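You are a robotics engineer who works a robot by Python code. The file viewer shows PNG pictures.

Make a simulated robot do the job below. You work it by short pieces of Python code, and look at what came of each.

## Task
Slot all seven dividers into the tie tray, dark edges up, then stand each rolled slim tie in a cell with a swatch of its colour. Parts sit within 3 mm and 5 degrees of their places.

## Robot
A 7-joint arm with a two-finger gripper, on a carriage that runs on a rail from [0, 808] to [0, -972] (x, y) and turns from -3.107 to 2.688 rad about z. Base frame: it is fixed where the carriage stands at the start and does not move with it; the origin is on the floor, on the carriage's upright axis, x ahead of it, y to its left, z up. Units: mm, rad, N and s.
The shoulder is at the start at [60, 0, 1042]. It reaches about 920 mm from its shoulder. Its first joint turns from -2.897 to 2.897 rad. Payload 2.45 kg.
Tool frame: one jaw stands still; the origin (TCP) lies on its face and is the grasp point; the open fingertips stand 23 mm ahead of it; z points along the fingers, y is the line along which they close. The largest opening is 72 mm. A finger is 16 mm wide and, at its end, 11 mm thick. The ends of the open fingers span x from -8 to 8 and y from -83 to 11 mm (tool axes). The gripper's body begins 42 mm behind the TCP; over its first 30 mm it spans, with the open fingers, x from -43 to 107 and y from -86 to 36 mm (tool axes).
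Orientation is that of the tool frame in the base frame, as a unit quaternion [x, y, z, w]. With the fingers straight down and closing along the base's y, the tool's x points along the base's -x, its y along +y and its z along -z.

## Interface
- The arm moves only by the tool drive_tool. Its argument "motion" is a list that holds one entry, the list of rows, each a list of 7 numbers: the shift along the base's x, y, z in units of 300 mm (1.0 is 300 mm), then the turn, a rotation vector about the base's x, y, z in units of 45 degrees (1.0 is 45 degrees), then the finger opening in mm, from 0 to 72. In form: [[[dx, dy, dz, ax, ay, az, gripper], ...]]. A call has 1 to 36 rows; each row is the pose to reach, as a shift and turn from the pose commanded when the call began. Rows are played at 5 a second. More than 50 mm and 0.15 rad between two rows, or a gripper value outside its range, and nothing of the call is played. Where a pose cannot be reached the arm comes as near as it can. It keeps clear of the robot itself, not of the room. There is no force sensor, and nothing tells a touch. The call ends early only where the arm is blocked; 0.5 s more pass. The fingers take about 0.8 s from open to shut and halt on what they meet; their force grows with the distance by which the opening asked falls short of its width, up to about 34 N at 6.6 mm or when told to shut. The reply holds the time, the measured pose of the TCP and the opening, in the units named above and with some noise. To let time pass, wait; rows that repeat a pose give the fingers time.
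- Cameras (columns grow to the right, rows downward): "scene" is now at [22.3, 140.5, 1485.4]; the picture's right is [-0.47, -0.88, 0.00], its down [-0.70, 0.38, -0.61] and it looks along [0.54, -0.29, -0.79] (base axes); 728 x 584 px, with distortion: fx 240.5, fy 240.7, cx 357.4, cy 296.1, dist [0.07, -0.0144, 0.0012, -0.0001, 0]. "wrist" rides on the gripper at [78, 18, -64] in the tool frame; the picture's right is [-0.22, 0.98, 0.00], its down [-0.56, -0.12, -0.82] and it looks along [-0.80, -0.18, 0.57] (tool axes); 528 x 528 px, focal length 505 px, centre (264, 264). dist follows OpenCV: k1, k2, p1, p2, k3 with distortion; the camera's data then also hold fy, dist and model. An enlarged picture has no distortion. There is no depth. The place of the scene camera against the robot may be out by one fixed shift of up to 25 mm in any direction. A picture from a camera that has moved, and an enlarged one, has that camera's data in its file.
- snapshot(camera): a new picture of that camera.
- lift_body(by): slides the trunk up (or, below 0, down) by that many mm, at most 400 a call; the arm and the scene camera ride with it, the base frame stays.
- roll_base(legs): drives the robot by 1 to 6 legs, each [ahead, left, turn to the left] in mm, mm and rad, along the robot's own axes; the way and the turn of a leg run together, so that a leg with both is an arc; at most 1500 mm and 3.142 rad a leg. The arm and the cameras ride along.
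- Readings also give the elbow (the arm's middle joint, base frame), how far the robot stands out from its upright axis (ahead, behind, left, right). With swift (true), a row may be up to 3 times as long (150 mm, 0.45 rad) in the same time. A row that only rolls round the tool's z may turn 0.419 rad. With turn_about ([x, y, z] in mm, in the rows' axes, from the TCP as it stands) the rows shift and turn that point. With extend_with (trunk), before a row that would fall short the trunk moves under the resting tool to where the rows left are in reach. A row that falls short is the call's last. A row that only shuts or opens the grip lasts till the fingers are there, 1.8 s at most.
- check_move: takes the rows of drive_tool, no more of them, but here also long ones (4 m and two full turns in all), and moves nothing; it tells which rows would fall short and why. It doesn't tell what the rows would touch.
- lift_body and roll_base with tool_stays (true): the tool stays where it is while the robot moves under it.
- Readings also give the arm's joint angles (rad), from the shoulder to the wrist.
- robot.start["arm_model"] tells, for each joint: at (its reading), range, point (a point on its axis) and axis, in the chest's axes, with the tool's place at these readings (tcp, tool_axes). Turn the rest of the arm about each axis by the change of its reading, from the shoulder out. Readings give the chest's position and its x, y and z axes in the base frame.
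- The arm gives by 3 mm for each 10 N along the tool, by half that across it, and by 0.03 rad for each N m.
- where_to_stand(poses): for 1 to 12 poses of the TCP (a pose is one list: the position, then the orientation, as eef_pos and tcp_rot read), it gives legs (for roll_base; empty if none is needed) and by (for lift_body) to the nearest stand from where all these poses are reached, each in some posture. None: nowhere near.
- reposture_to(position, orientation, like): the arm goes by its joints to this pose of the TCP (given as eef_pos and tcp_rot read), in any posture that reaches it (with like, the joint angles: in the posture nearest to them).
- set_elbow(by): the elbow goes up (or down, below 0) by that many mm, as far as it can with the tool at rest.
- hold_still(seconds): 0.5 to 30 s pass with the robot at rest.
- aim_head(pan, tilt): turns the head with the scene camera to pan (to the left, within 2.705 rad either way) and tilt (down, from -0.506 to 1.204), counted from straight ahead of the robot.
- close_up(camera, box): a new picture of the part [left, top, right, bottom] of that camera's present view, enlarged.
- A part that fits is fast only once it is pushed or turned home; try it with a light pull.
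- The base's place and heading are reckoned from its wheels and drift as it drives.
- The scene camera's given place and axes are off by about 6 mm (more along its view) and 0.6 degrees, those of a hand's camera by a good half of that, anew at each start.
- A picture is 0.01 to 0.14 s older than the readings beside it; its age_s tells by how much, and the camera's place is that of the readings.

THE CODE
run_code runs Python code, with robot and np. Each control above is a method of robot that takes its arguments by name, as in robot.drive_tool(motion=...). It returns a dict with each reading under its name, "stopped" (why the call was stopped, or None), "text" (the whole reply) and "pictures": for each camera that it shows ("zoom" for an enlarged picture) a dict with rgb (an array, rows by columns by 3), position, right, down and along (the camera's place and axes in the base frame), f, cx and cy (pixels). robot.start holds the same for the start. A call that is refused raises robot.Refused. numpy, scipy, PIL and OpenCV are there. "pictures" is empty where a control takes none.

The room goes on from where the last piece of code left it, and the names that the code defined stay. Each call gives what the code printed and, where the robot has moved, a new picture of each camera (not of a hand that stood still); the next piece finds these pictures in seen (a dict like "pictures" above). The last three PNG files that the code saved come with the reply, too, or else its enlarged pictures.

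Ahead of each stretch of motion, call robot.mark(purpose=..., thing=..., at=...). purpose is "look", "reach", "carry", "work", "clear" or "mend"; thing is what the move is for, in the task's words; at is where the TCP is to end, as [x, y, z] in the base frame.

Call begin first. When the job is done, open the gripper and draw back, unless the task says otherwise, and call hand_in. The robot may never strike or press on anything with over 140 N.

Request:
begin()

```text
The code runs in /workdir/runs/start0.
time_s: 0.0
eef_pos: [176.5, -383.1, 1157.0]
tcp_rot: [-0.001, 1.0, 0.0, 0.0]
gripper_width: 72.2
joint angles: [1.117, 0.129, -0.175, 1.873, -0.356, 1.347, -1.681]
elbow: [91.9, -83.0, 1437.4]
trunk travel left (down, up): [-525.0, 65.0]
robot x, y, heading: [0.9, -1.5, 0.002]
stands out: [235.0, 228.0, 1018.0, 1182.0]
chest position: [-0.8, -0.4, 1041.7]
chest axes: [[1.0, 0.0, 0.0], [0.0, 1.0, 0.0], [0.0, 0.0, 1.0]]
head pan, tilt: [-0.492, 0.916]
at 0 s; pictures: scene, wrist
```

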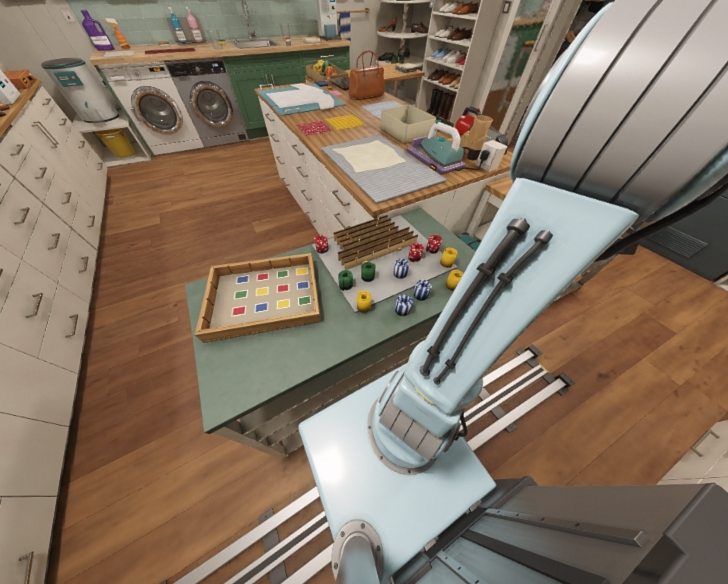

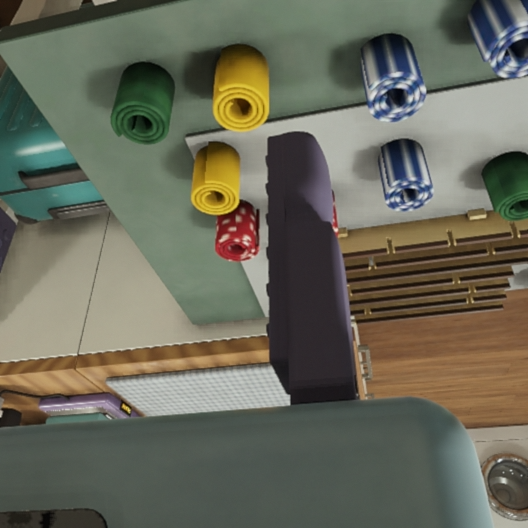

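```python
import json
print(robot.start.keys())
for k,v in robot.start.items():
    if k!='pictures': print(k, v)
for c,p in robot.start['pictures'].items():
    print(c,{k:(v if k!='rgb' else v.shape) for k,v in p.items()})
z1=robot.close_up(camera='scene',box=[185,235,335,355])
z2=robot.close_up(camera='scene',box=[305,200,475,330])
print({k:(v if k!='rgb' else v.shape) for k,v in z1['pictures']['zoom'].items()})
```

```text
dict_keys(['stopped', 'text', 'time_s', 'eef_pos', 'tcp_rot', 'gripper_width', 'joint angles', 'elbow', 'trunk travel left (down, up)', 'robot x, y, heading', 'stands out', 'chest position', 'chest axes', 'head pan, tilt', 'pictures', 'arm_model'])
stopped None
text time_s: 0.0
eef_pos: [176.5, -383.1, 1157.0]
tcp_rot: [-0.001, 1.0, 0.0, 0.0]
gripper_width: 72.2
joint angles: [1.117, 0.129, -0.175, 1.873, -0.356, 1.347, -1.681]
elbow: [91.9, -83.0, 1437.4]
trunk travel left (down, up): [-525.0, 65.0]
robot x, y, heading: [0.9, -1.5, 0.002]
stands out: [235.0, 228.0, 1018.0, 1182.0]
chest position: [-0.8, -0.4, 1041.7]
chest axes: [[1.0, 0.0, 0.0], [0.0, 1.0, 0.0], [0.0, 0.0, 1.0]]
head pan, tilt: [-0.492, 0.916]
time_s 0.0
eef_pos [176.5, -383.1, 1157.0]
tcp_rot [-0.001, 1.0, 0.0, 0.0]
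gripper_width 72.2
joint angles [1.117, 0.129, -0.175, 1.873, -0.356, 1.347, -1.681]
elbow [91.9, -83.0, 1437.4]
trunk travel left (down, up) [-525.0, 65.0]
robot x, y, heading [0.9, -1.5, 0.002]
stands out [235.0, 228.0, 1018.0, 1182.0]
chest position [-0.8, -0.4, 1041.7]
chest axes [[1.0, 0.0, 0.0], [0.0, 1.0, 0.0], [0.0, 0.0, 1.0]]
head pan, tilt [-0.492, 0.916]
arm_model {'at': [1.11753, 0.12968, -0.17401, 1.87239, -0.35517, 1.34739, -1.68005], 'range': [[-2.86234, 2.86234], [-1.46608, 2.05949], [-2.56563, 2.56563], [0.03491, 2.56563], [-2.86234, 2.86234], [-2.86234, 2.86234], [-3.00197, 3.00197]], 'point': [[60.0, 0.0, -168.4], [60.0, 0.0, 0.0], [66.9, -14.1, 120.7], [93.4, -83.7, 397.6], [123.8, -189.7, 389.2], [177.3, -382.8, 297.5], [177.3, -382.8, 227.5]], 'axis': [[0.0, 0.0, -1.0], [0.899, 0.4379, 0.0], [0.0566, -0.1163, 0.9916], [0.9606, 0.277, -0.0224], [0.243, -0.8762, -0.4161], [0.8608, -0.0946, -0.5001], [0.0001, -0.0001, -1.0]], 'slides': [False, False, False, False, False, False, False], 'tcp': [177.3, -382.8, 115.9], 'tool_axes': [[-1.0, 0.0001, -0.0001], [0.0001, 1.0, -0.0001], [0.0001, -0.0001, -1.0]]}
scene {'position': array([  22.3,  140.5, 1485.4]), 'right': array([-0.4726, -0.8813,  0.    ]), 'down': array([-0.6996,  0.3752, -0.6081]), 'along': array([ 0.5359, -0.2874, -0.7939]), 'f': 240.5, 'cx': 357.4, 'cy': 296.1, 'fy': 240.7, 'dist': array([ 0.07  , -0.0144,  0.0012, -0.0001,  0.    ]), 'model': 'radial', 'age_s': 0.041, 'rgb': (584, 728, 3)}
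wrist {'position': array([  99.2, -366.9, 1221. ]), 'right': array([ 0.2173,  0.9761, -0.0011]), 'down': array([ 0.5606, -0.1239,  0.8187]), 'along': array([ 0.7991, -0.1786, -0.5742]), 'f': 505.3, 'cx': 264.0, 'cy': 264.0, 'age_s': 0.024, 'rgb': (528, 528, 3)}
{'position': array([  22.3,  140.5, 1485.4]), 'right': array([-0.4726, -0.8813,  0.    ]), 'down': array([-0.6996,  0.3752, -0.6081]), 'along': array([ 0.5359, -0.2874, -0.7939]), 'f': 1170.9, 'cx': 825.4, 'cy': 296.0, 'age_s': 0.041, 'rgb': (581, 728, 3)}
at 0 s; pictures: 002_zoom.png, 003_zoom.png
```

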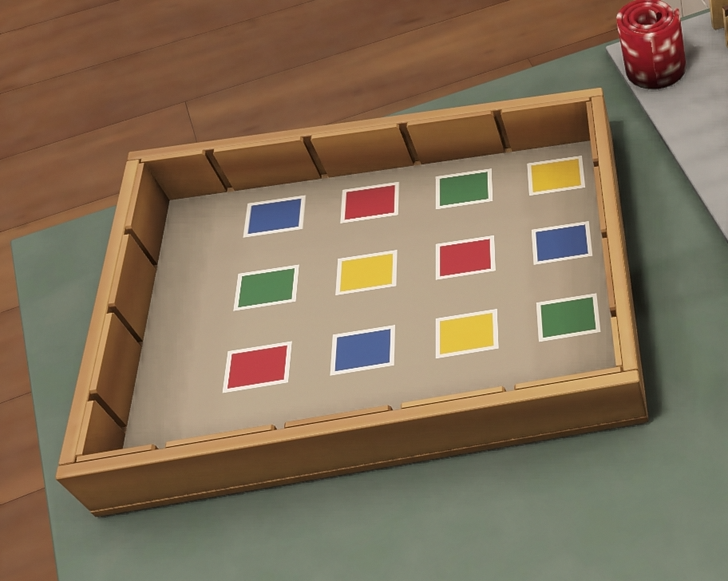

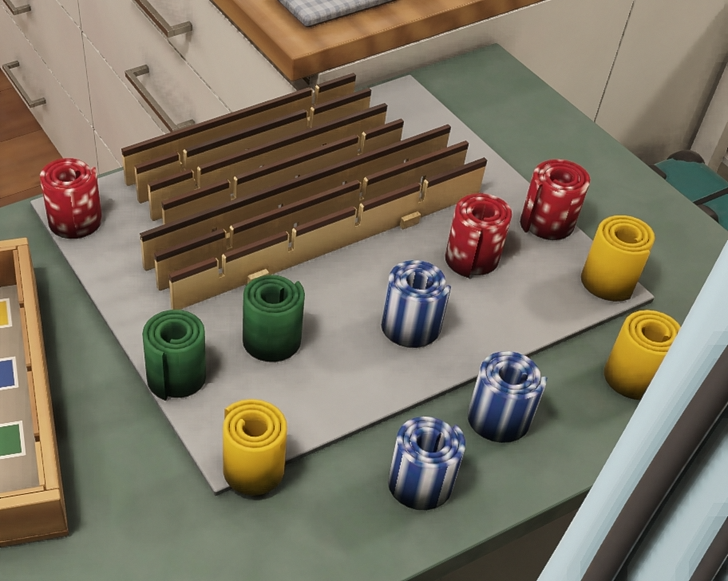

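```python
z3=robot.close_up(camera='scene',box=[325,210,375,275])
z4=robot.close_up(camera='scene',box=[365,205,425,260])
z5=robot.close_up(camera='wrist',box=[328,180,528,340])
```

```text
at 0 s; pictures: 004_zoom.png, 005_zoom.png, 006_zoom.png
```

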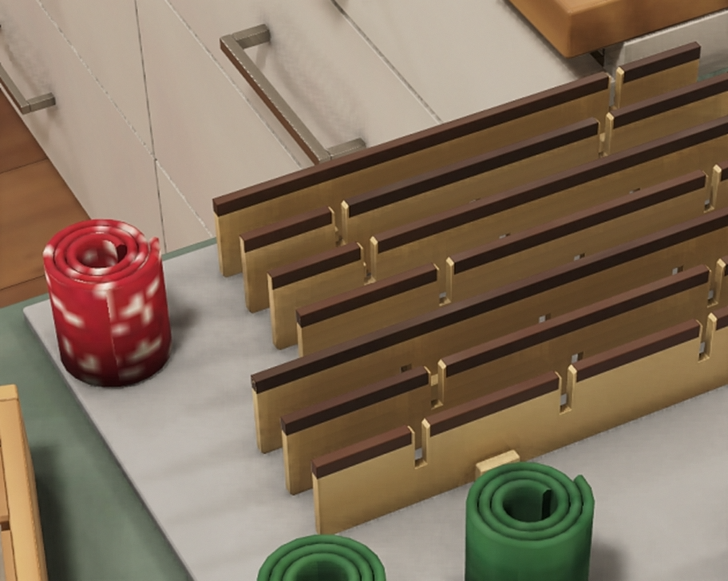

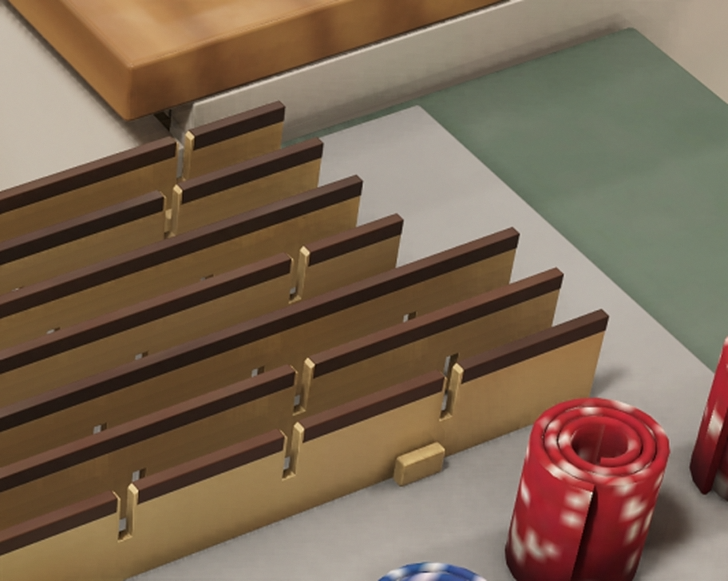

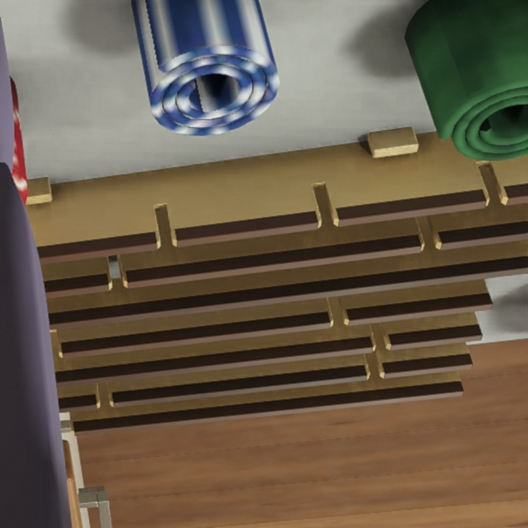

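```python
import cv2, pickle
from PIL import Image, ImageDraw
from scipy.spatial.transform import Rotation as Rot
from scipy.optimize import least_squares
np.set_printoptions(precision=2,suppress=True,linewidth=160)
def axes(p):
    R=np.array([p['right'],p['down'],p['along']],float).T
    U,S,Vt=np.linalg.svd(R); return U@Vt
def ray(p,u,v):
    if 'dist' in p and p['dist'] is not None:
        K=np.array([[p['f'],0,p['cx']],[0,p['fy'],p['cy']],[0,0,1]])
        x,y=cv2.undistortPointsIter(np.array([[[u,v]]],float),K,np.array(p['dist']),None,None,(3,100,1e-9))[0,0]
    else:
        x=(u-p['cx'])/p['f']; y=(v-p['cy'])/p['f']
    d=axes(p)@np.array([x,y,1]); return np.array(p['position'],float),d/np.linalg.norm(d)
def proj(p,P):
    P=np.atleast_2d(np.array(P,float)); c=(P-p['position'])@axes(p)
    if 'dist' in p and p['dist'] is not None:
        K=np.array([[p['f'],0,p['cx']],[0,p['fy'],p['cy']],[0,0,1]])
        return cv2.projectPoints(c,np.zeros(3),np.zeros(3),K,np.array(p['dist']))[0][:,0]
    return np.c_[p['cx']+p['f']*c[:,0]/c[:,2],p['cy']+p['f']*c[:,1]/c[:,2]]
def onz(p,u,v,z):
    o,d=ray(p,u,v); return o+d*(z-o[2])/d[2]
def tri(*obs):
    A=np.zeros((3,3));b=np.zeros(3);rs=[]
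    for p,u,v in obs:
        o,d=ray(p,u,v);M=np.eye(3)-np.outer(d,d);A+=M;b+=M@o;rs.append((o,M))
    X=np.linalg.solve(A,b); return X,[round(float(np.linalg.norm(M@(X-o))),2) for o,M in rs]
def zoom(cam,box): return robot.close_up(camera=cam,box=[int(b) for b in box])['pictures']['zoom']
Z1,Z2,Z3,Z4,Z5=[z['pictures']['zoom'] for z in (z1,z2,z3,z4,z5)]
W0=robot.start['pictures']['wrist'];S0=robot.start['pictures']['scene']
print('mat corner',tri((Z2,654,297),(W0,186,136)))
print('table corner',tri((Z2,497,44),(W0,193,324)))
print('yellow top',tri((Z2,626,231),(W0,215,196)))
print('yellow2 top',tri((Z2,655,327),(W0,240,107)))
print('blue top',tri((Z2,417,277),(W0,409,194)))
print('blue2 top',tri((Z2,514,371),(W0,396,98)))
print('S4 end',tri((Z3,214,201),(Z5,463,393)))
print('S3 end',tri((Z3,240,238),(Z5,471,365)))
print('S1 end',tri((Z3,297,312),(Z5,493,303)))
```

```text
mat corner (array([ 434.27, -527.26,  795.94]), [3.31, 3.31])
table corner (array([ 836.99, -657.02,  793.35]), [6.21, 6.21])
yellow top (array([ 470.66, -502.39,  856.5 ]), [2.04, 2.04])
yellow2 top (array([ 373.2 , -450.05,  849.86]), [1.06, 1.06])
blue top (array([ 508.47, -304.16,  859.2 ]), [2.01, 2.01])
blue2 top (array([ 389.11, -315.63,  853.62]), [2.11, 2.11])
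S4 end (array([ 801.97, -163.21,  845.7 ]), [4.38, 4.38])
S3 end (array([ 773.59, -163.11,  844.33]), [4.4, 4.4])
S1 end (array([ 713.09, -162.6 ,  844.98]), [3.36, 3.36])
at 0 s; pictures: none, as the robot has not moved
```

```python
ZA=zoom('scene',[190,255,270,345]);ZB=zoom('scene',[255,245,330,330])
for n,(u,v) in dict(FL=(129,153),FR=(602,88),NR=(638,371),NL=(57,466)).items():
    print(n,onz(Z1,u,v,850))
for n,(u,v) in dict(NRb=(648,418),NLb=(96,517)).items():
    print(n,onz(Z1,u,v,795))
for (u,v) in [(275,216),(370,202),(464,188),(556,175),(266,287),(366,272),(465,257),(562,243),(257,366),(363,350),(467,333),(568,317)]:
    print(onz(Z1,u,v,802))
for n,(u,v) in dict(S4=(214,201),S3=(240,238),S2=(268,275),S1=(297,312),L3=(251,378),L2=(281,421),L1=(312,464)).items():
    print(n,onz(Z3,u,v,845))
for n,(u,v) in dict(S4=(283,102),S3=(322,139),S2=(361,176),S1=(401,215),L3=(517,228),L2=(561,268),L1=(606,310)).items():
    print(n,onz(Z4,u,v,845))
```

```text
FL [819.13 309.09 850.  ]
FR [717.46 -31.72 850.  ]
NR [454.68  47.18 850.  ]
NL [558.53 389.3  850.  ]
NRb [452.86  48.06 795.  ]
NLb [552.84 393.07 795.  ]
[754.33 232.46 802.  ]
[733.97 163.66 802.  ]
[713.59  94.2  802.  ]
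[692.52  25.14 802.  ]
[686.54 253.73 802.  ]
[665.7  184.83 802.  ]
[644.79 115.21 802.  ]
[623.24  45.86 802.  ]
[617.85 274.55 802.  ]
[596.24 205.31 802.  ]
[575.73 135.64 802.  ]
[554.94  66.68 802.  ]
S4 [ 796.41 -160.4   845.  ]
S3 [ 766.5 -159.7  845. ]
S2 [ 737.11 -159.81  845.  ]
S1 [ 708.43 -160.31  845.  ]
L3 [ 679.35 -124.01  845.  ]
L2 [ 649.22 -123.8   845.  ]
L1 [ 619.92 -123.97  845.  ]
S4 [ 795.48 -426.57  845.  ]
S3 [ 765.73 -426.81  845.  ]
S2 [ 736.83 -427.04  845.  ]
S1 [ 707.47 -426.87  845.  ]
L3 [ 678.37 -463.2   845.  ]
L2 [ 649.18 -463.54  845.  ]
L1 [ 619.68 -463.46  845.  ]
at 0 s; pictures: 007_zoom.png, 008_zoom.png
```

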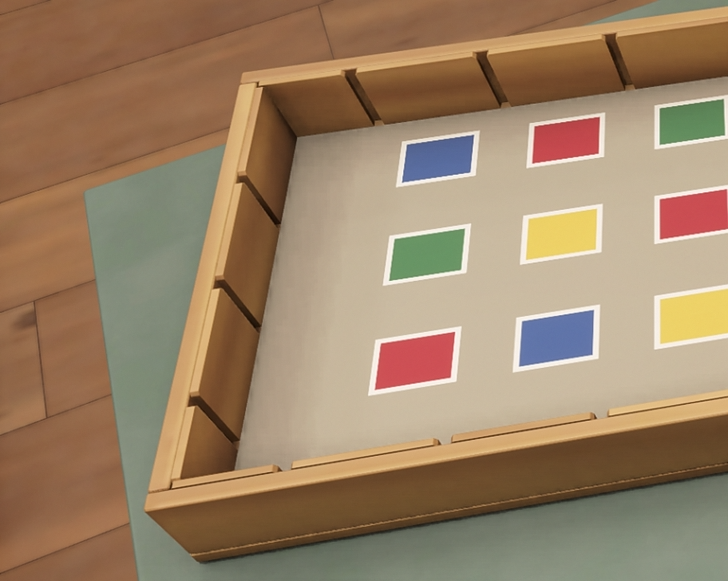

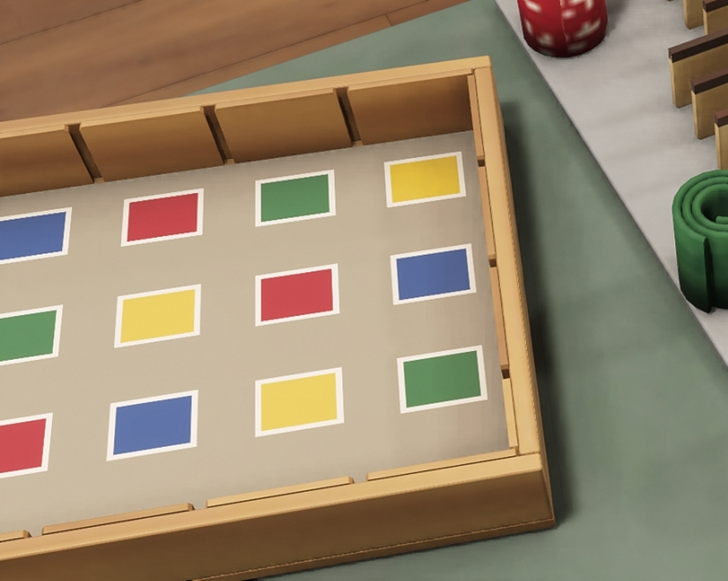

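```python
def show(name,pts,z,p):
    print(name,[np.round(onz(p,u,v,z)[:2],1).tolist() for u,v in pts])
show('S4',[(613,72)],845,Z3)
show('S3',[(338,205),(604,116)],845,Z3)
show('S2',[(367,241)],845,Z3)
show('S1',[(443,262),(712,169)],845,Z3)
show('L2',[(435,364),(716,263)],845,Z3)
show('L1',[(418,423),(565,369),(705,317)],845,Z3)
show('L1',[(124,488),(291,428),(451,369)],845,Z4)
show('L2',[(301,363)],845,Z4)
show('S1',[(297,251)],845,Z4)
show('S3',[(170,188)],845,Z4)
show('S4',[(182,135)],845,Z4)
FR=onz(ZB,488,56,850);NR=onz(ZB,542,455,850);FL=onz(ZA,242,73,850);NL=onz(ZA,145,494,850)
eu=(FL-FR+NL-NR);eu/=np.linalg.norm(eu);ev=np.cross(eu,[0,0,1]);print(eu,ev,np.degrees(np.arctan2(ev[1],ev[0])))
def tl(P): return np.round([(P-NR)@eu,(P-NR)@ev],1)
print('corners',[tl(P) for P in (FR,NR,FL,NL)])
print('far',[tl(onz(ZA,u,v,850)) for u,v in [(350,71),(481,53),(609,36)]],[tl(onz(ZB,u,v,850)) for u,v in [(73,126),(208,107),(341,89)]])
print('near',[tl(onz(ZA,u,v,850)) for u,v in [(285,469),(446,442),(601,416)]],[tl(onz(ZB,u,v,850)) for u,v in [(35,534),(199,507),(360,480)]])
print('left',[tl(onz(ZA,u,v,850)) for u,v in [(241,178),(219,284),(193,402)]])
print('right',[tl(onz(ZB,u,v,850)) for u,v in [(482,163),(493,262),(505,374)]])
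```

```text
S4 [[794.7, -375.8]]
S3 [[766.5, -209.9], [766.3, -353.6]]
S2 [[737.1, -209.9]]
S1 [[707.8, -233.5], [707.1, -377.4]]
L2 [[649.7, -198.2], [648.8, -342.1]]
L1 [[620.7, -174.4], [620.3, -246.2], [620.1, -317.9]]
L1 [[620.5, -246.3], [619.5, -317.9], [619.1, -390.0]]
L2 [[649.1, -341.4]]
S1 [[707.7, -377.2]]
S3 [[766.9, -353.8]]
S4 [[795.7, -376.9]]
[0.29 0.96 0.  ] [ 0.96 -0.29  0.  ] -16.82292017676669
corners [array([  2.2, 274.9]), array([0., 0.]), array([357.4, 274.2]), array([358.7,   0.7])]
far [array([298. , 263.8]), array([226.7, 264. ]), array([155.6, 263.7])] [array([226.9, 263.8]), array([155.6, 264.3]), array([ 83.9, 264.3])]
near [array([297.7,   1.8]), array([225.7,   2.1]), array([154.7,   2.5])] [array([226.4,   2.3]), array([154.9,   2.4]), array([83. ,  2.7])]
left [array([345.7, 192.6]), array([345.5, 120.7]), array([345.9,  49. ])]
right [array([ 12.2, 192.4]), array([ 12.3, 122. ]), array([12.6, 50.1])]
at 0 s; pictures: none, as the robot has not moved
```

```python
Wa=zoom('wrist',[370,220,458,308]);Wb=zoom('wrist',[440,225,528,313])
Sa=zoom('scene',[195,258,245,298])
print(Wa['f'],Sa['f'])
def onplane(p,u,v,P0,n):
    o,d=ray(p,u,v); return o+d*((np.array(P0)-o)@n)/(d@np.array(n,float))
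print('L3 down slots',[onplane(Z4,u,v,[677,0,0],[1,0,0]) for u,v in [(408,314),(258,368),(100,426)]],onplane(Z3,406,366,[677,0,0],[1,0,0]))
print('L2 down slots',[onplane(Z4,u,v,[647,0,0],[1,0,0]) for u,v in [(451,355),(139,471)]])
print('L1 bottom/top',onplane(Z3,319,536,[617.5,0,0],[1,0,0]),onplane(Z3,315,468,[617.5,0,0],[1,0,0]))
```

```text
3031.5 3547.0
L3 down slots [array([ 677.  , -413.39,  821.83]), array([ 677.  , -342.04,  822.12]), array([ 677.  , -269.94,  821.84])] [ 677.   -198.12  822.19]
L2 down slots [array([ 647.  , -413.4 ,  822.63]), array([ 647.  , -269.71,  822.55])]
L1 bottom/top [ 617.5  -124.15  803.92] [ 617.5  -124.15  844.7 ]
at 0 s; pictures: 009_zoom.png, 010_zoom.png, 011_zoom.png
```

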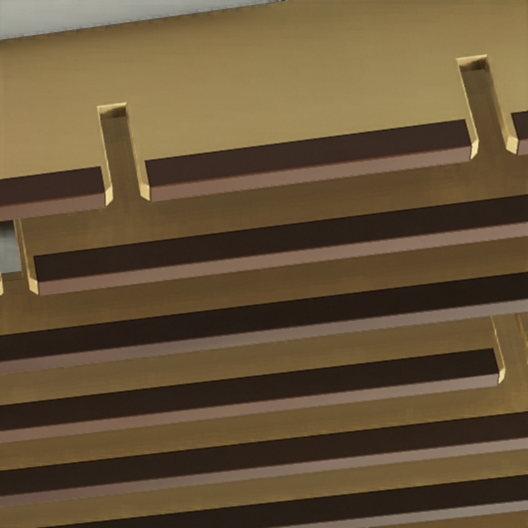

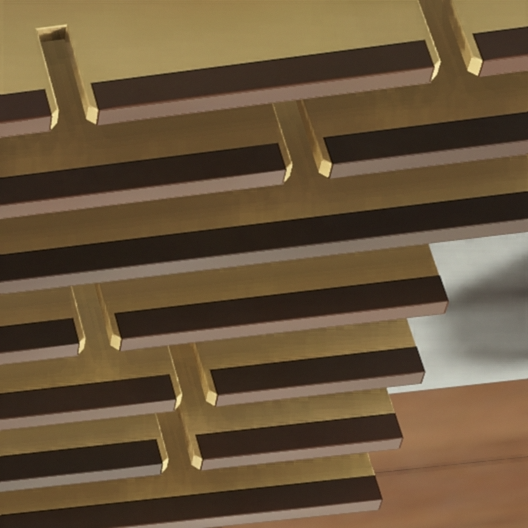

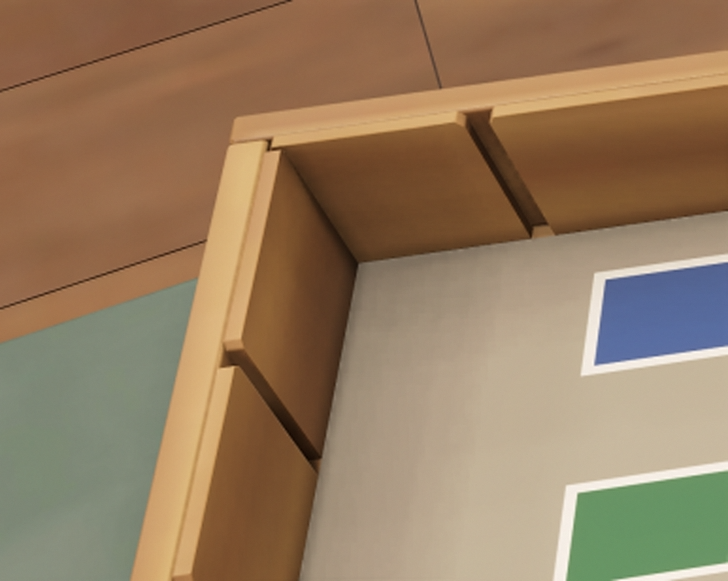

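```python
import time
t=time.time()
for i in range(4):
    r=robot.snapshot(camera='wrist');p=r['pictures']['wrist']
    print(r.keys(),p['position'],p['right'].tolist(),p['along'].tolist())
print(time.time()-t, r['text'])
R0=np.diag([-1.,1,-1])
def Rpsi(psi): return Rot.from_euler('z',psi,degrees=True).as_matrix()@R0
def pose(P,psi): return list(map(float,P))+Rot.from_matrix(Rpsi(psi)).as_quat().tolist()
for nm,ps in dict(L1=[pose([615,-293,840],90),pose([620,185,850],73)],S1=[pose([700,-305,840],90),pose([675,293,850],-17)],S3=[pose([760,-305,840],-90)],S4=[pose([785,-305,840],90)],S4b=[pose([795,-305,840],90)]).items():
    print(nm,robot.where_to_stand(poses=ps)['text'])
```

```text
dict_keys(['stopped', 'text', 'taken', 'pictures']) [  99.2 -366.9 1221. ] [0.2173, 0.9761, -0.0011] [0.7991, -0.1786, -0.5742]
dict_keys(['stopped', 'text', 'taken', 'pictures']) [  99.2 -366.9 1221. ] [0.2173, 0.9761, -0.0011] [0.7991, -0.1786, -0.5742]
dict_keys(['stopped', 'text', 'taken', 'pictures']) [  99.2 -366.9 1221. ] [0.2173, 0.9761, -0.0011] [0.7991, -0.1786, -0.5742]
dict_keys(['stopped', 'text', 'taken', 'pictures']) [  99.2 -366.9 1221. ] [0.2173, 0.9761, -0.0011] [0.7991, -0.1786, -0.5742]
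4.164854288101196 taken
L1 legs: []
by: 0.0
S1 legs: None
by: None
S3 legs: None
by: None
S4 legs: None
by: None
S4b legs: None
by: None
at 0 s; pictures: scene, wrist
```

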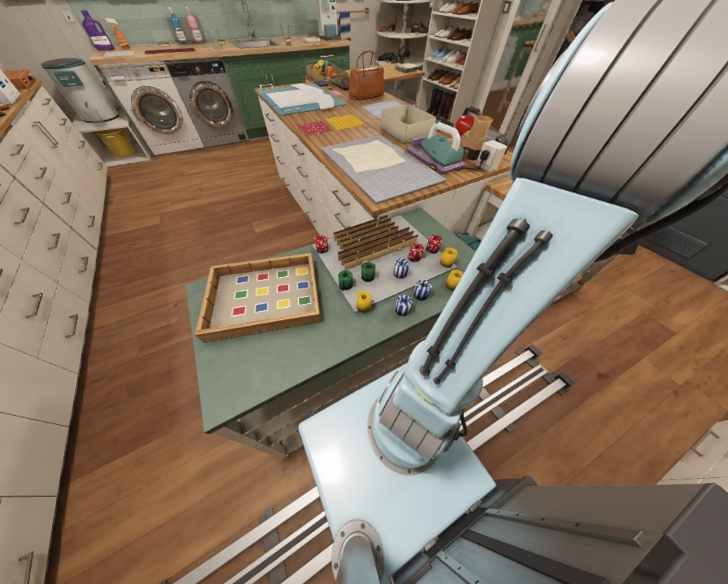

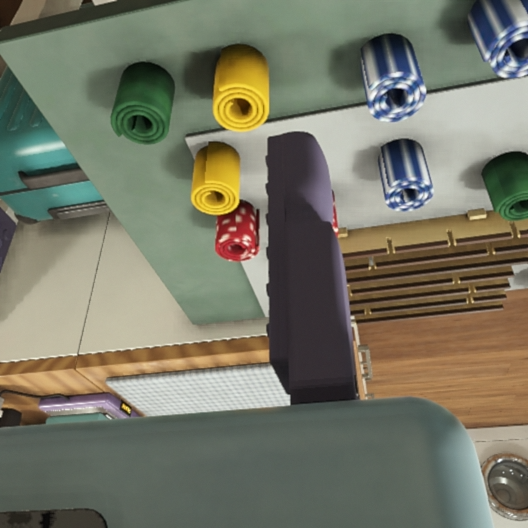

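```python
for x in (700,720,740,750,760,770,780):
    print(x,[robot.where_to_stand(poses=[pose([x,-305,840],ps)])['text'].replace('\n',' ') for ps in (90,-90)])
cur=np.array([176.5,-383.1,1157.0])
for P,psi in [([700,-305,840],90),([730,0,840],90),([760,0,840],90),([780,0,840],90),([790,0,840],90),([800,0,840],90)]:
    d=(np.array(P)-cur)/300
    print(P,robot.check_move(motion=[[[*d.tolist(),0,0,psi/45,30]]])['text'])
```

```text
700 ['legs: [[0.1, -224.6, 0.0]] by: 0.0', 'legs: [[0.1, -224.6, 0.0]] by: 0.0']
720 ['legs: [[0.1, -224.6, 0.0]] by: 0.0', 'legs: [[0.1, -224.6, 0.0]] by: 0.0']
740 ['legs: [[0.1, -224.6, 0.0]] by: 0.0', 'legs: [[0.1, -224.6, 0.0]] by: 0.0']
750 ['legs: [[0.1, -224.6, 0.0]] by: 0.0', 'legs: [[0.1, -224.6, 0.0]] by: 0.0']
760 ['legs: None by: None', 'legs: None by: None']
770 ['legs: None by: None', 'legs: None by: None']
780 ['legs: None by: None', 'legs: None by: None']
[700, -305, 840] every row is in reach
[730, 0, 840] every row is in reach
[760, 0, 840] every row is in reach
[780, 0, 840] every row is in reach
[790, 0, 840] every row is in reach
[800, 0, 840] would fall short: row 1 (row 1: the arm is stretched; short by 7.0 mm and 0.017 rad; no clear posture reaches the last pose from here; it does with the tool turned by [0.0, -0.524, 0.0] rad about the base axes; with extend_with the robot looks for a place from which the rows are in reach)
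at 0 s; pictures: scene, wrist
```

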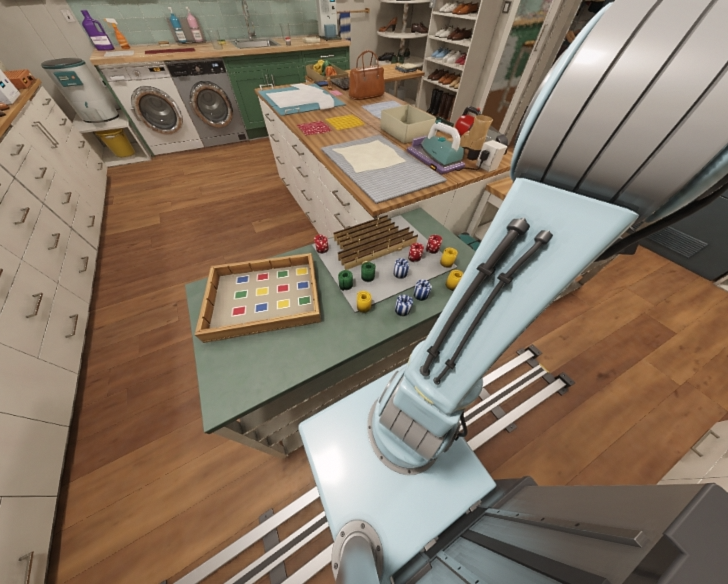

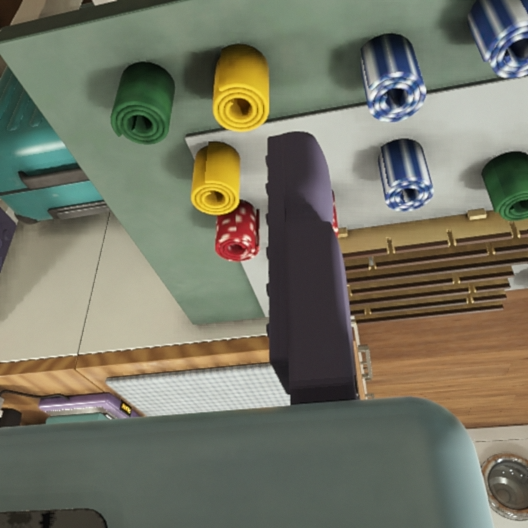

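```python
def mosaic(cam,box=None,k=None):
    if cam=='wrist':
        k=k or 3; tw=th=528//k; box=box or [0,0,528,528]; W,H=528,528
    else:
        k=k or 6; tw,th=120,96; W,H=728,584
    nx=int(np.ceil((box[2]-box[0])/(tw*(1 if cam=='wrist' else 0.88))-1e-6)) if box[2]-box[0]>tw else 1
    ny=int(np.ceil((box[3]-box[1])/(th*(1 if cam=='wrist' else 0.88))-1e-6)) if box[3]-box[1]>th else 1
    xs=np.round(np.linspace(box[0],max(box[0],box[2]-tw),nx)).astype(int); ys=np.round(np.linspace(box[1],max(box[1],box[3]-th),ny)).astype(int)
    T=[zoom(cam,[x,y,min(W,x+tw),min(H,y+th)]) for y in ys for x in xs]
    f=T[0]['f']
    x0=min(-t['cx']/t['f'] for t in T);x1=max((t['rgb'].shape[1]-t['cx'])/t['f'] for t in T)
    y0=min(-t['cy']/t['f'] for t in T);y1=max((t['rgb'].shape[0]-t['cy'])/t['f'] for t in T)
    w=int(round((x1-x0)*f));h=int(round((y1-y0)*f));cx=-x0*f;cy=-y0*f
    img=np.zeros((h,w,3),np.uint8)
    for t in T:
        s=f/t['f']; M=np.array([[s,0,cx-0.5+s*(0.5-t['cx'])],[0,s,cy-0.5+s*(0.5-t['cy'])]])
        a=cv2.warpAffine(t['rgb'],M,(w,h),flags=cv2.INTER_LINEAR,borderMode=cv2.BORDER_REPLICATE)
        m=cv2.warpAffine(np.ones(t['rgb'].shape[:2],np.uint8),M,(w,h),flags=cv2.INTER_NEAREST)>0
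        img[m]=a[m]
    o={kk:T[0][kk] for kk in ('position','right','down','along')}
    o.update(f=f,cx=cx-0.5,cy=cy-0.5,rgb=img,cam=cam)   # integer = pixel centre
    return o
def save(img,name='a.png',maxw=1100):
    if isinstance(img,dict): img=img['rgb']
    im=Image.fromarray(img)
    if im.width>maxw: im=im.resize((maxw,int(im.height*maxw/im.width)),Image.LANCZOS)
    im.save(name)
class St: pass
st=St(); st.P=np.array([176.8,-383.0,1157.2]); st.R=R0.copy(); st.g=72.; st.last=robot.start; st.log=[]
def psi_of(R): return np.degrees(np.arctan2(-R[1,0],-R[0,0]))
def meas(r=None):
    r=r or st.last; return np.array(r['eef_pos'],float),Rot.from_quat(r['tcp_rot']).as_matrix()
def play(poses,**kw):
    # poses: list of (P,R,g), absolute
    out=None
    for i in range(0,len(poses),36):
        ch=poses[i:i+36]; rows=[]; prev=np.zeros(3)
        for P,R,g in ch:
            rv=Rot.from_matrix(R@st.R.T).as_rotvec(); n=np.linalg.norm(rv)
            if n>1e-9:
                alt=rv*(n-2*np.pi)/n
                if np.linalg.norm(alt-prev)<np.linalg.norm(rv-prev): rv=alt
            prev=rv
            rows.append([*((np.array(P)-st.P)/300).tolist(),*(rv/(np.pi/4)).tolist(),float(g)])
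        out=robot.drive_tool(motion=[rows],**kw); st.last=out
        st.P=np.array(ch[-1][0],float); st.R=ch[-1][1].copy(); st.g=ch[-1][2]
        Pm,Rm=meas(out); e=Rot.from_matrix(Rm@st.R.T).as_rotvec()
        st.log.append((st.P.copy(),st.R.copy(),Pm,Rm,out['gripper_width']))
        print('t=%.1f'%out['time_s'],'tcp',Pm,'err',Pm-st.P,'rot mrad',np.round(e*1e3,1),'grip',out['gripper_width'],'q',out['joint angles'],'stopped',out['stopped'])
        if out['stopped']: print(out['text']); break
    return out
def path(wps,v=44,w=0.135,blend=35,ease=True,vend=None):
    # wps: list of (P,R,g); corners are rounded; returns rows
    Ps=[st.P]+[np.array(a[0],float) for a in wps]; Rs=[st.R]+[a[1] for a in wps]; gs=[st.g]+[a[2] for a in wps]
    X=[];s=[0.]
    rv=[np.zeros(3)]
    for i in range(1,len(Ps)):
        r=Rot.from_matrix(Rs[i]@st.R.T).as_rotvec();n=np.linalg.norm(r)
        if n>1e-9:
            alt=r*(n-2*np.pi)/n
            if np.linalg.norm(alt-rv[-1])<np.linalg.norm(r-rv[-1]): r=alt
        rv.append(r)
        s.append(s[-1]+max(np.linalg.norm(Ps[i]-Ps[i-1]),np.linalg.norm(rv[i]-rv[i-1])*v/w,1e-3))
    Y=np.c_[np.array(Ps),np.array(rv),gs]; s=np.array(s)
    def at(x):
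        y=np.array([np.interp(x,s,Y[:,j]) for j in range(7)])
        for i in range(1,len(s)-1):
            b=min(blend,(s[i]-s[i-1])/2,(s[i+1]-s[i])/2)
            if b>0 and abs(x-s[i])<b:
                A=Y[i]+(Y[i-1]-Y[i])*b/(s[i]-s[i-1]);B=Y[i]+(Y[i+1]-Y[i])*b/(s[i+1]-s[i]);t=(x-s[i]+b)/(2*b)
                y=(1-t)**2*A+2*t*(1-t)*Y[i]+t*t*B
        return y
    L=s[-1]
    n=1
    while True:
        k=np.arange(n); wt=np.minimum(1,np.minimum((k+1)/2.5,(n-k)/3.0)) if ease else np.ones(n)
        if L*wt.max()/wt.sum()<=v: break
        n+=1
    xs=np.cumsum(wt)/wt.sum()*L
    out=[]
    for x in xs:
        y=at(x); out.append((y[:3],Rot.from_rotvec(y[3:6]).as_matrix()@st.R,float(np.clip(y[6],0,72))))
    return out
def go(wps,**kw): return play(path(wps,**kw))
V={}
t=time.time()
V['w0']=mosaic('wrist'); V['s0']=mosaic('scene',[185,200,475,355])
print(time.time()-t,V['s0']['rgb'].shape,V['s0']['f'],V['w0']['f'],V['w0']['cx'])
save(V['s0'],'a.png',1500)
```

```text
18.085400819778442 (942, 1753, 3) 1474.6 1515.8 791.5
at 0 s; pictures: a.png
```

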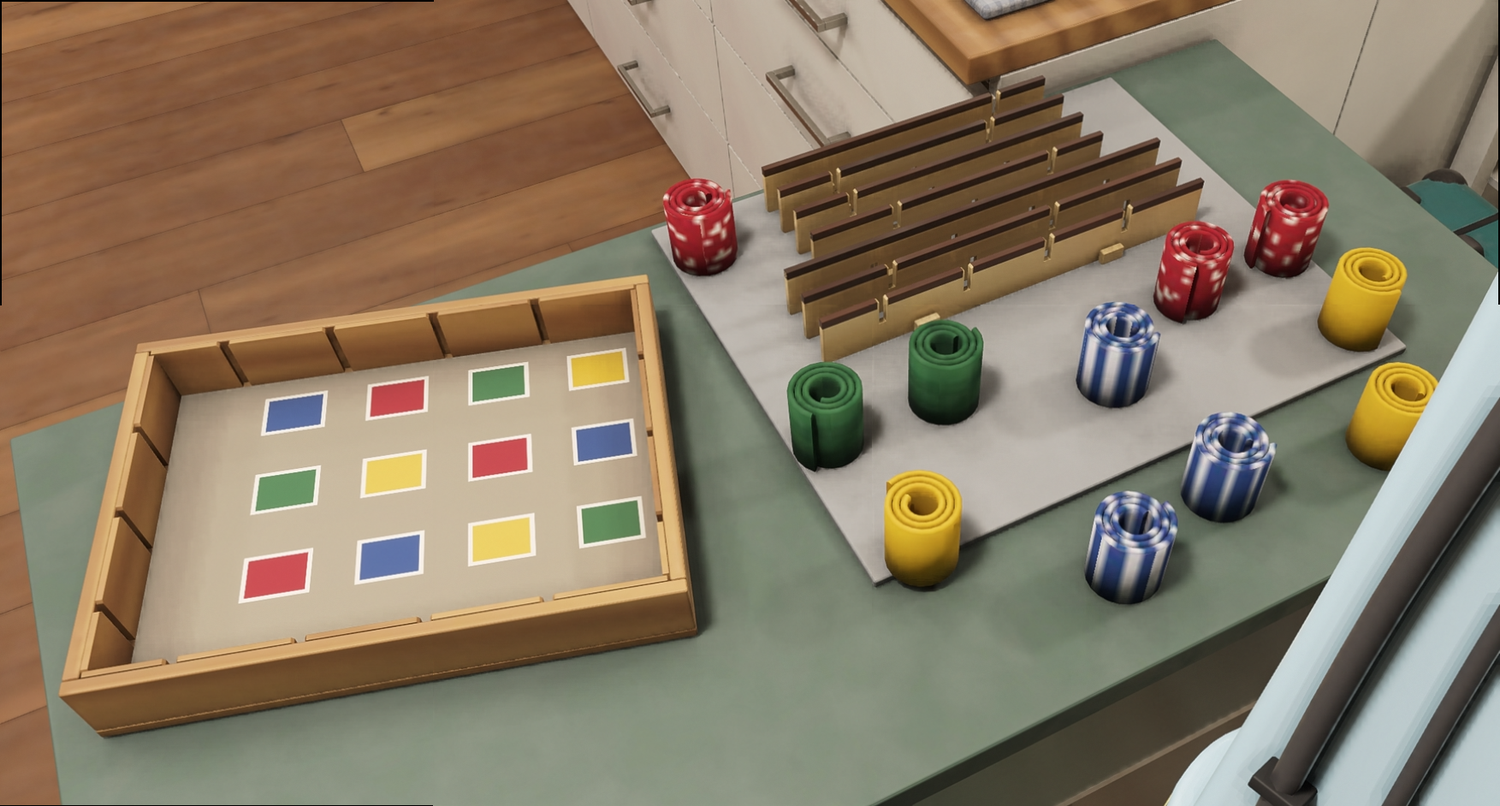

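```python
robot.mark(purpose='reach',thing='first long divider',at=[420,-330,1080])
r=go([([420,-330,1080],Rpsi(58),30)])
V['w1']=mosaic('wrist'); save(V['w1'],'a.png',1100)
print(r['text'])
```

```text
t=2.8 tcp [ 419.7 -328.6 1081.3] err [-0.3  1.4  1.3] rot mrad [ 1.  -1.7 -0. ] grip 30.0 q [0.833, 0.4, 0.122, 1.73, -0.379, 1.19, -2.032] stopped None
time_s: 2.8
eef_pos: [419.7, -328.6, 1081.3]
tcp_rot: [-0.485, 0.875, 0.0, 0.001]
gripper_width: 30.0
joint angles: [0.833, 0.4, 0.122, 1.73, -0.379, 1.19, -2.032]
elbow: [192.6, -139.8, 1402.0]
joints allow a turn about the tool's z of: [6.283, -1.396]
trunk travel left (down, up): [-525.0, 65.0]
robot x, y, heading: [0.9, -1.5, 0.002]
stands out: [498.0, 228.0, 1018.0, 1182.0]
chest position: [-0.8, -0.4, 1041.7]
chest axes: [[1.0, 0.0, 0.0001], [0.0, 1.0, 0.0], [-0.0001, 0.0, 1.0]]
head pan, tilt: [-0.492, 0.916]
at 3 s; pictures: scene, wrist, a.png
```

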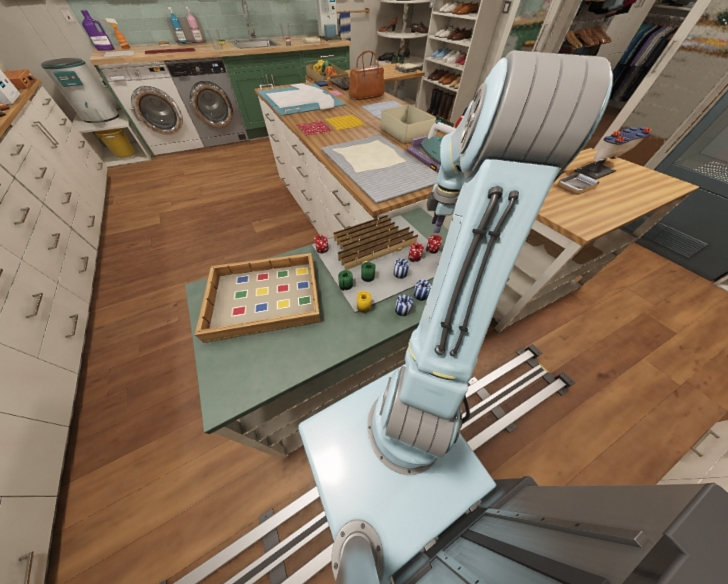

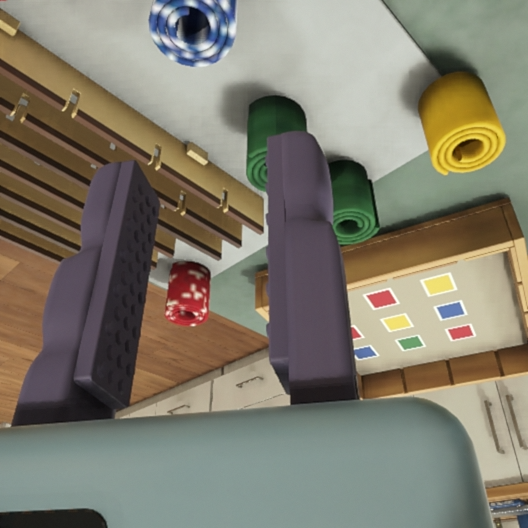

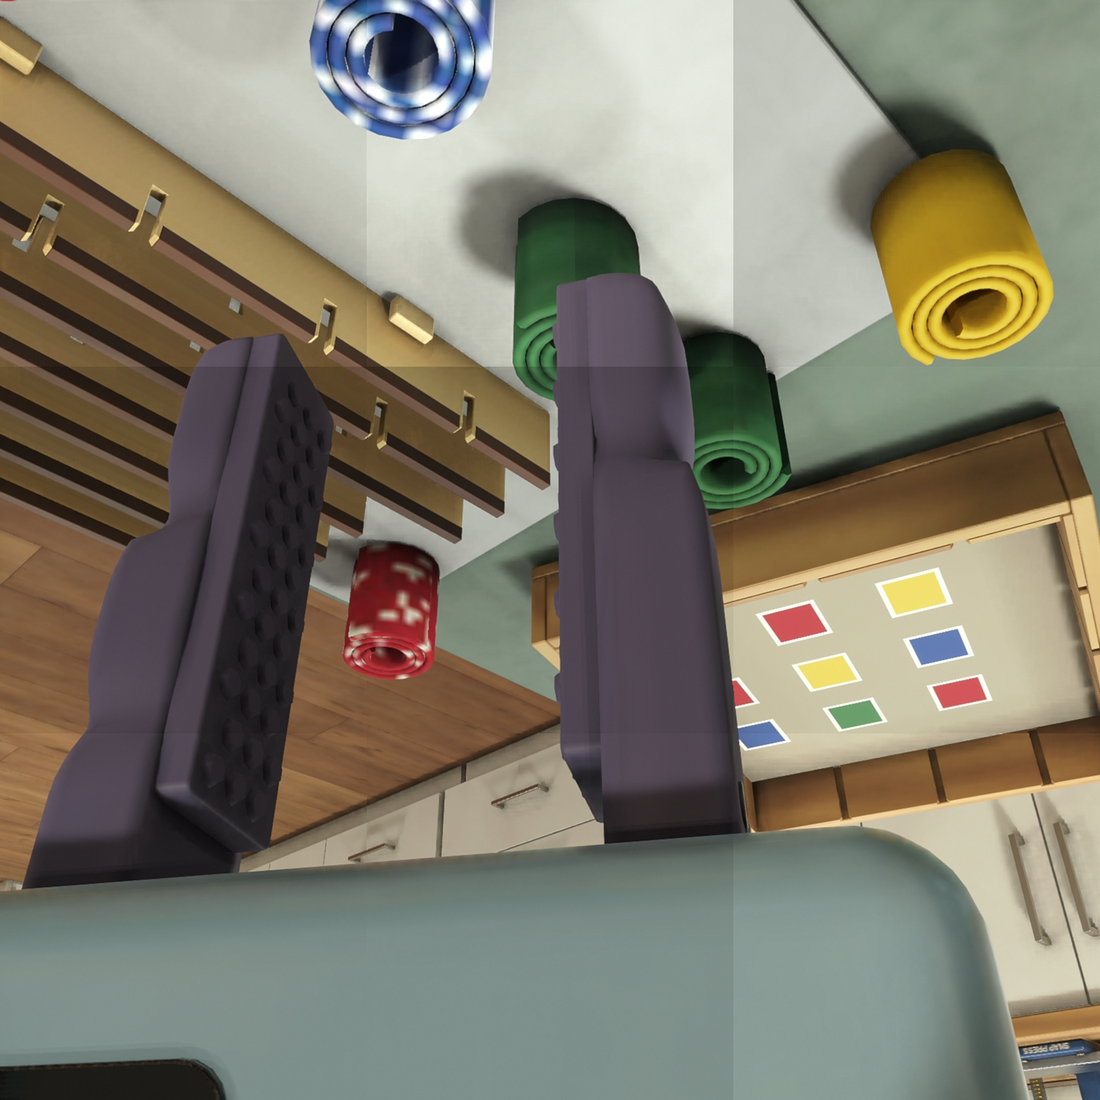

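```python
k1=1584/1100;k0=1753/1500
w1,s0,w0=V['w1'],V['s0'],V['w0']
print('L1 end',tri((W0,528,205),(w1,548*k1,487*k1)) )
print('S1 end',tri((Z5,492,305),(w1,361*k1,536*k1)), tri((Z3,297,310),(w1,361*k1,536*k1)))
print('mat corner',tri((s0,876*k0,583*k0),(w1,940*k1,185*k1)))
print('blue top',tri((W0,409,194),(w1,402*k1,56*k1)))
for (a,b),(c,d) in [((501,538),(914,592)),((499,456),(794,622)),((389,556),(938,646)),((393,472),(827,671)),((275,574),(959,692)),((285,489),(855,714))]:
    print(tri((s0,a*k0,b*k0),(w1,c*k1,d*k1)))
a=zoom('wrist',[0,60,100,160]);b=zoom('wrist',[430,290,528,388]);c=zoom('wrist',[165,130,265,230])
```

```text
L1 end (array([ 585.94, -162.13,  864.49]), [25.09, 25.09])
S1 end (array([ 707.08, -165.55,  856.57]), [3.3, 3.3]) (array([ 710.06, -160.  ,  851.21]), [4.85, 4.85])
mat corner (array([442.17, -77.52, 770.95]), [2.46, 2.46])
blue top (array([ 506.16, -303.19,  865.13]), [2.37, 2.37])
(array([575.29, 136.12, 809.57]), [3.91, 3.91])
(array([644.76, 115.5 , 809.36]), [4.37, 4.37])
(array([596.09, 205.12, 809.67]), [4.14, 4.14])
(array([664.86, 184.15, 809.76]), [4.21, 4.21])
(array([616.55, 273.76, 810.06]), [4.16, 4.16])
(array([685.03, 252.82, 810.2 ]), [4.61, 4.61])
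at 3 s; pictures: 069_zoom.png, 070_zoom.png, 071_zoom.png
```

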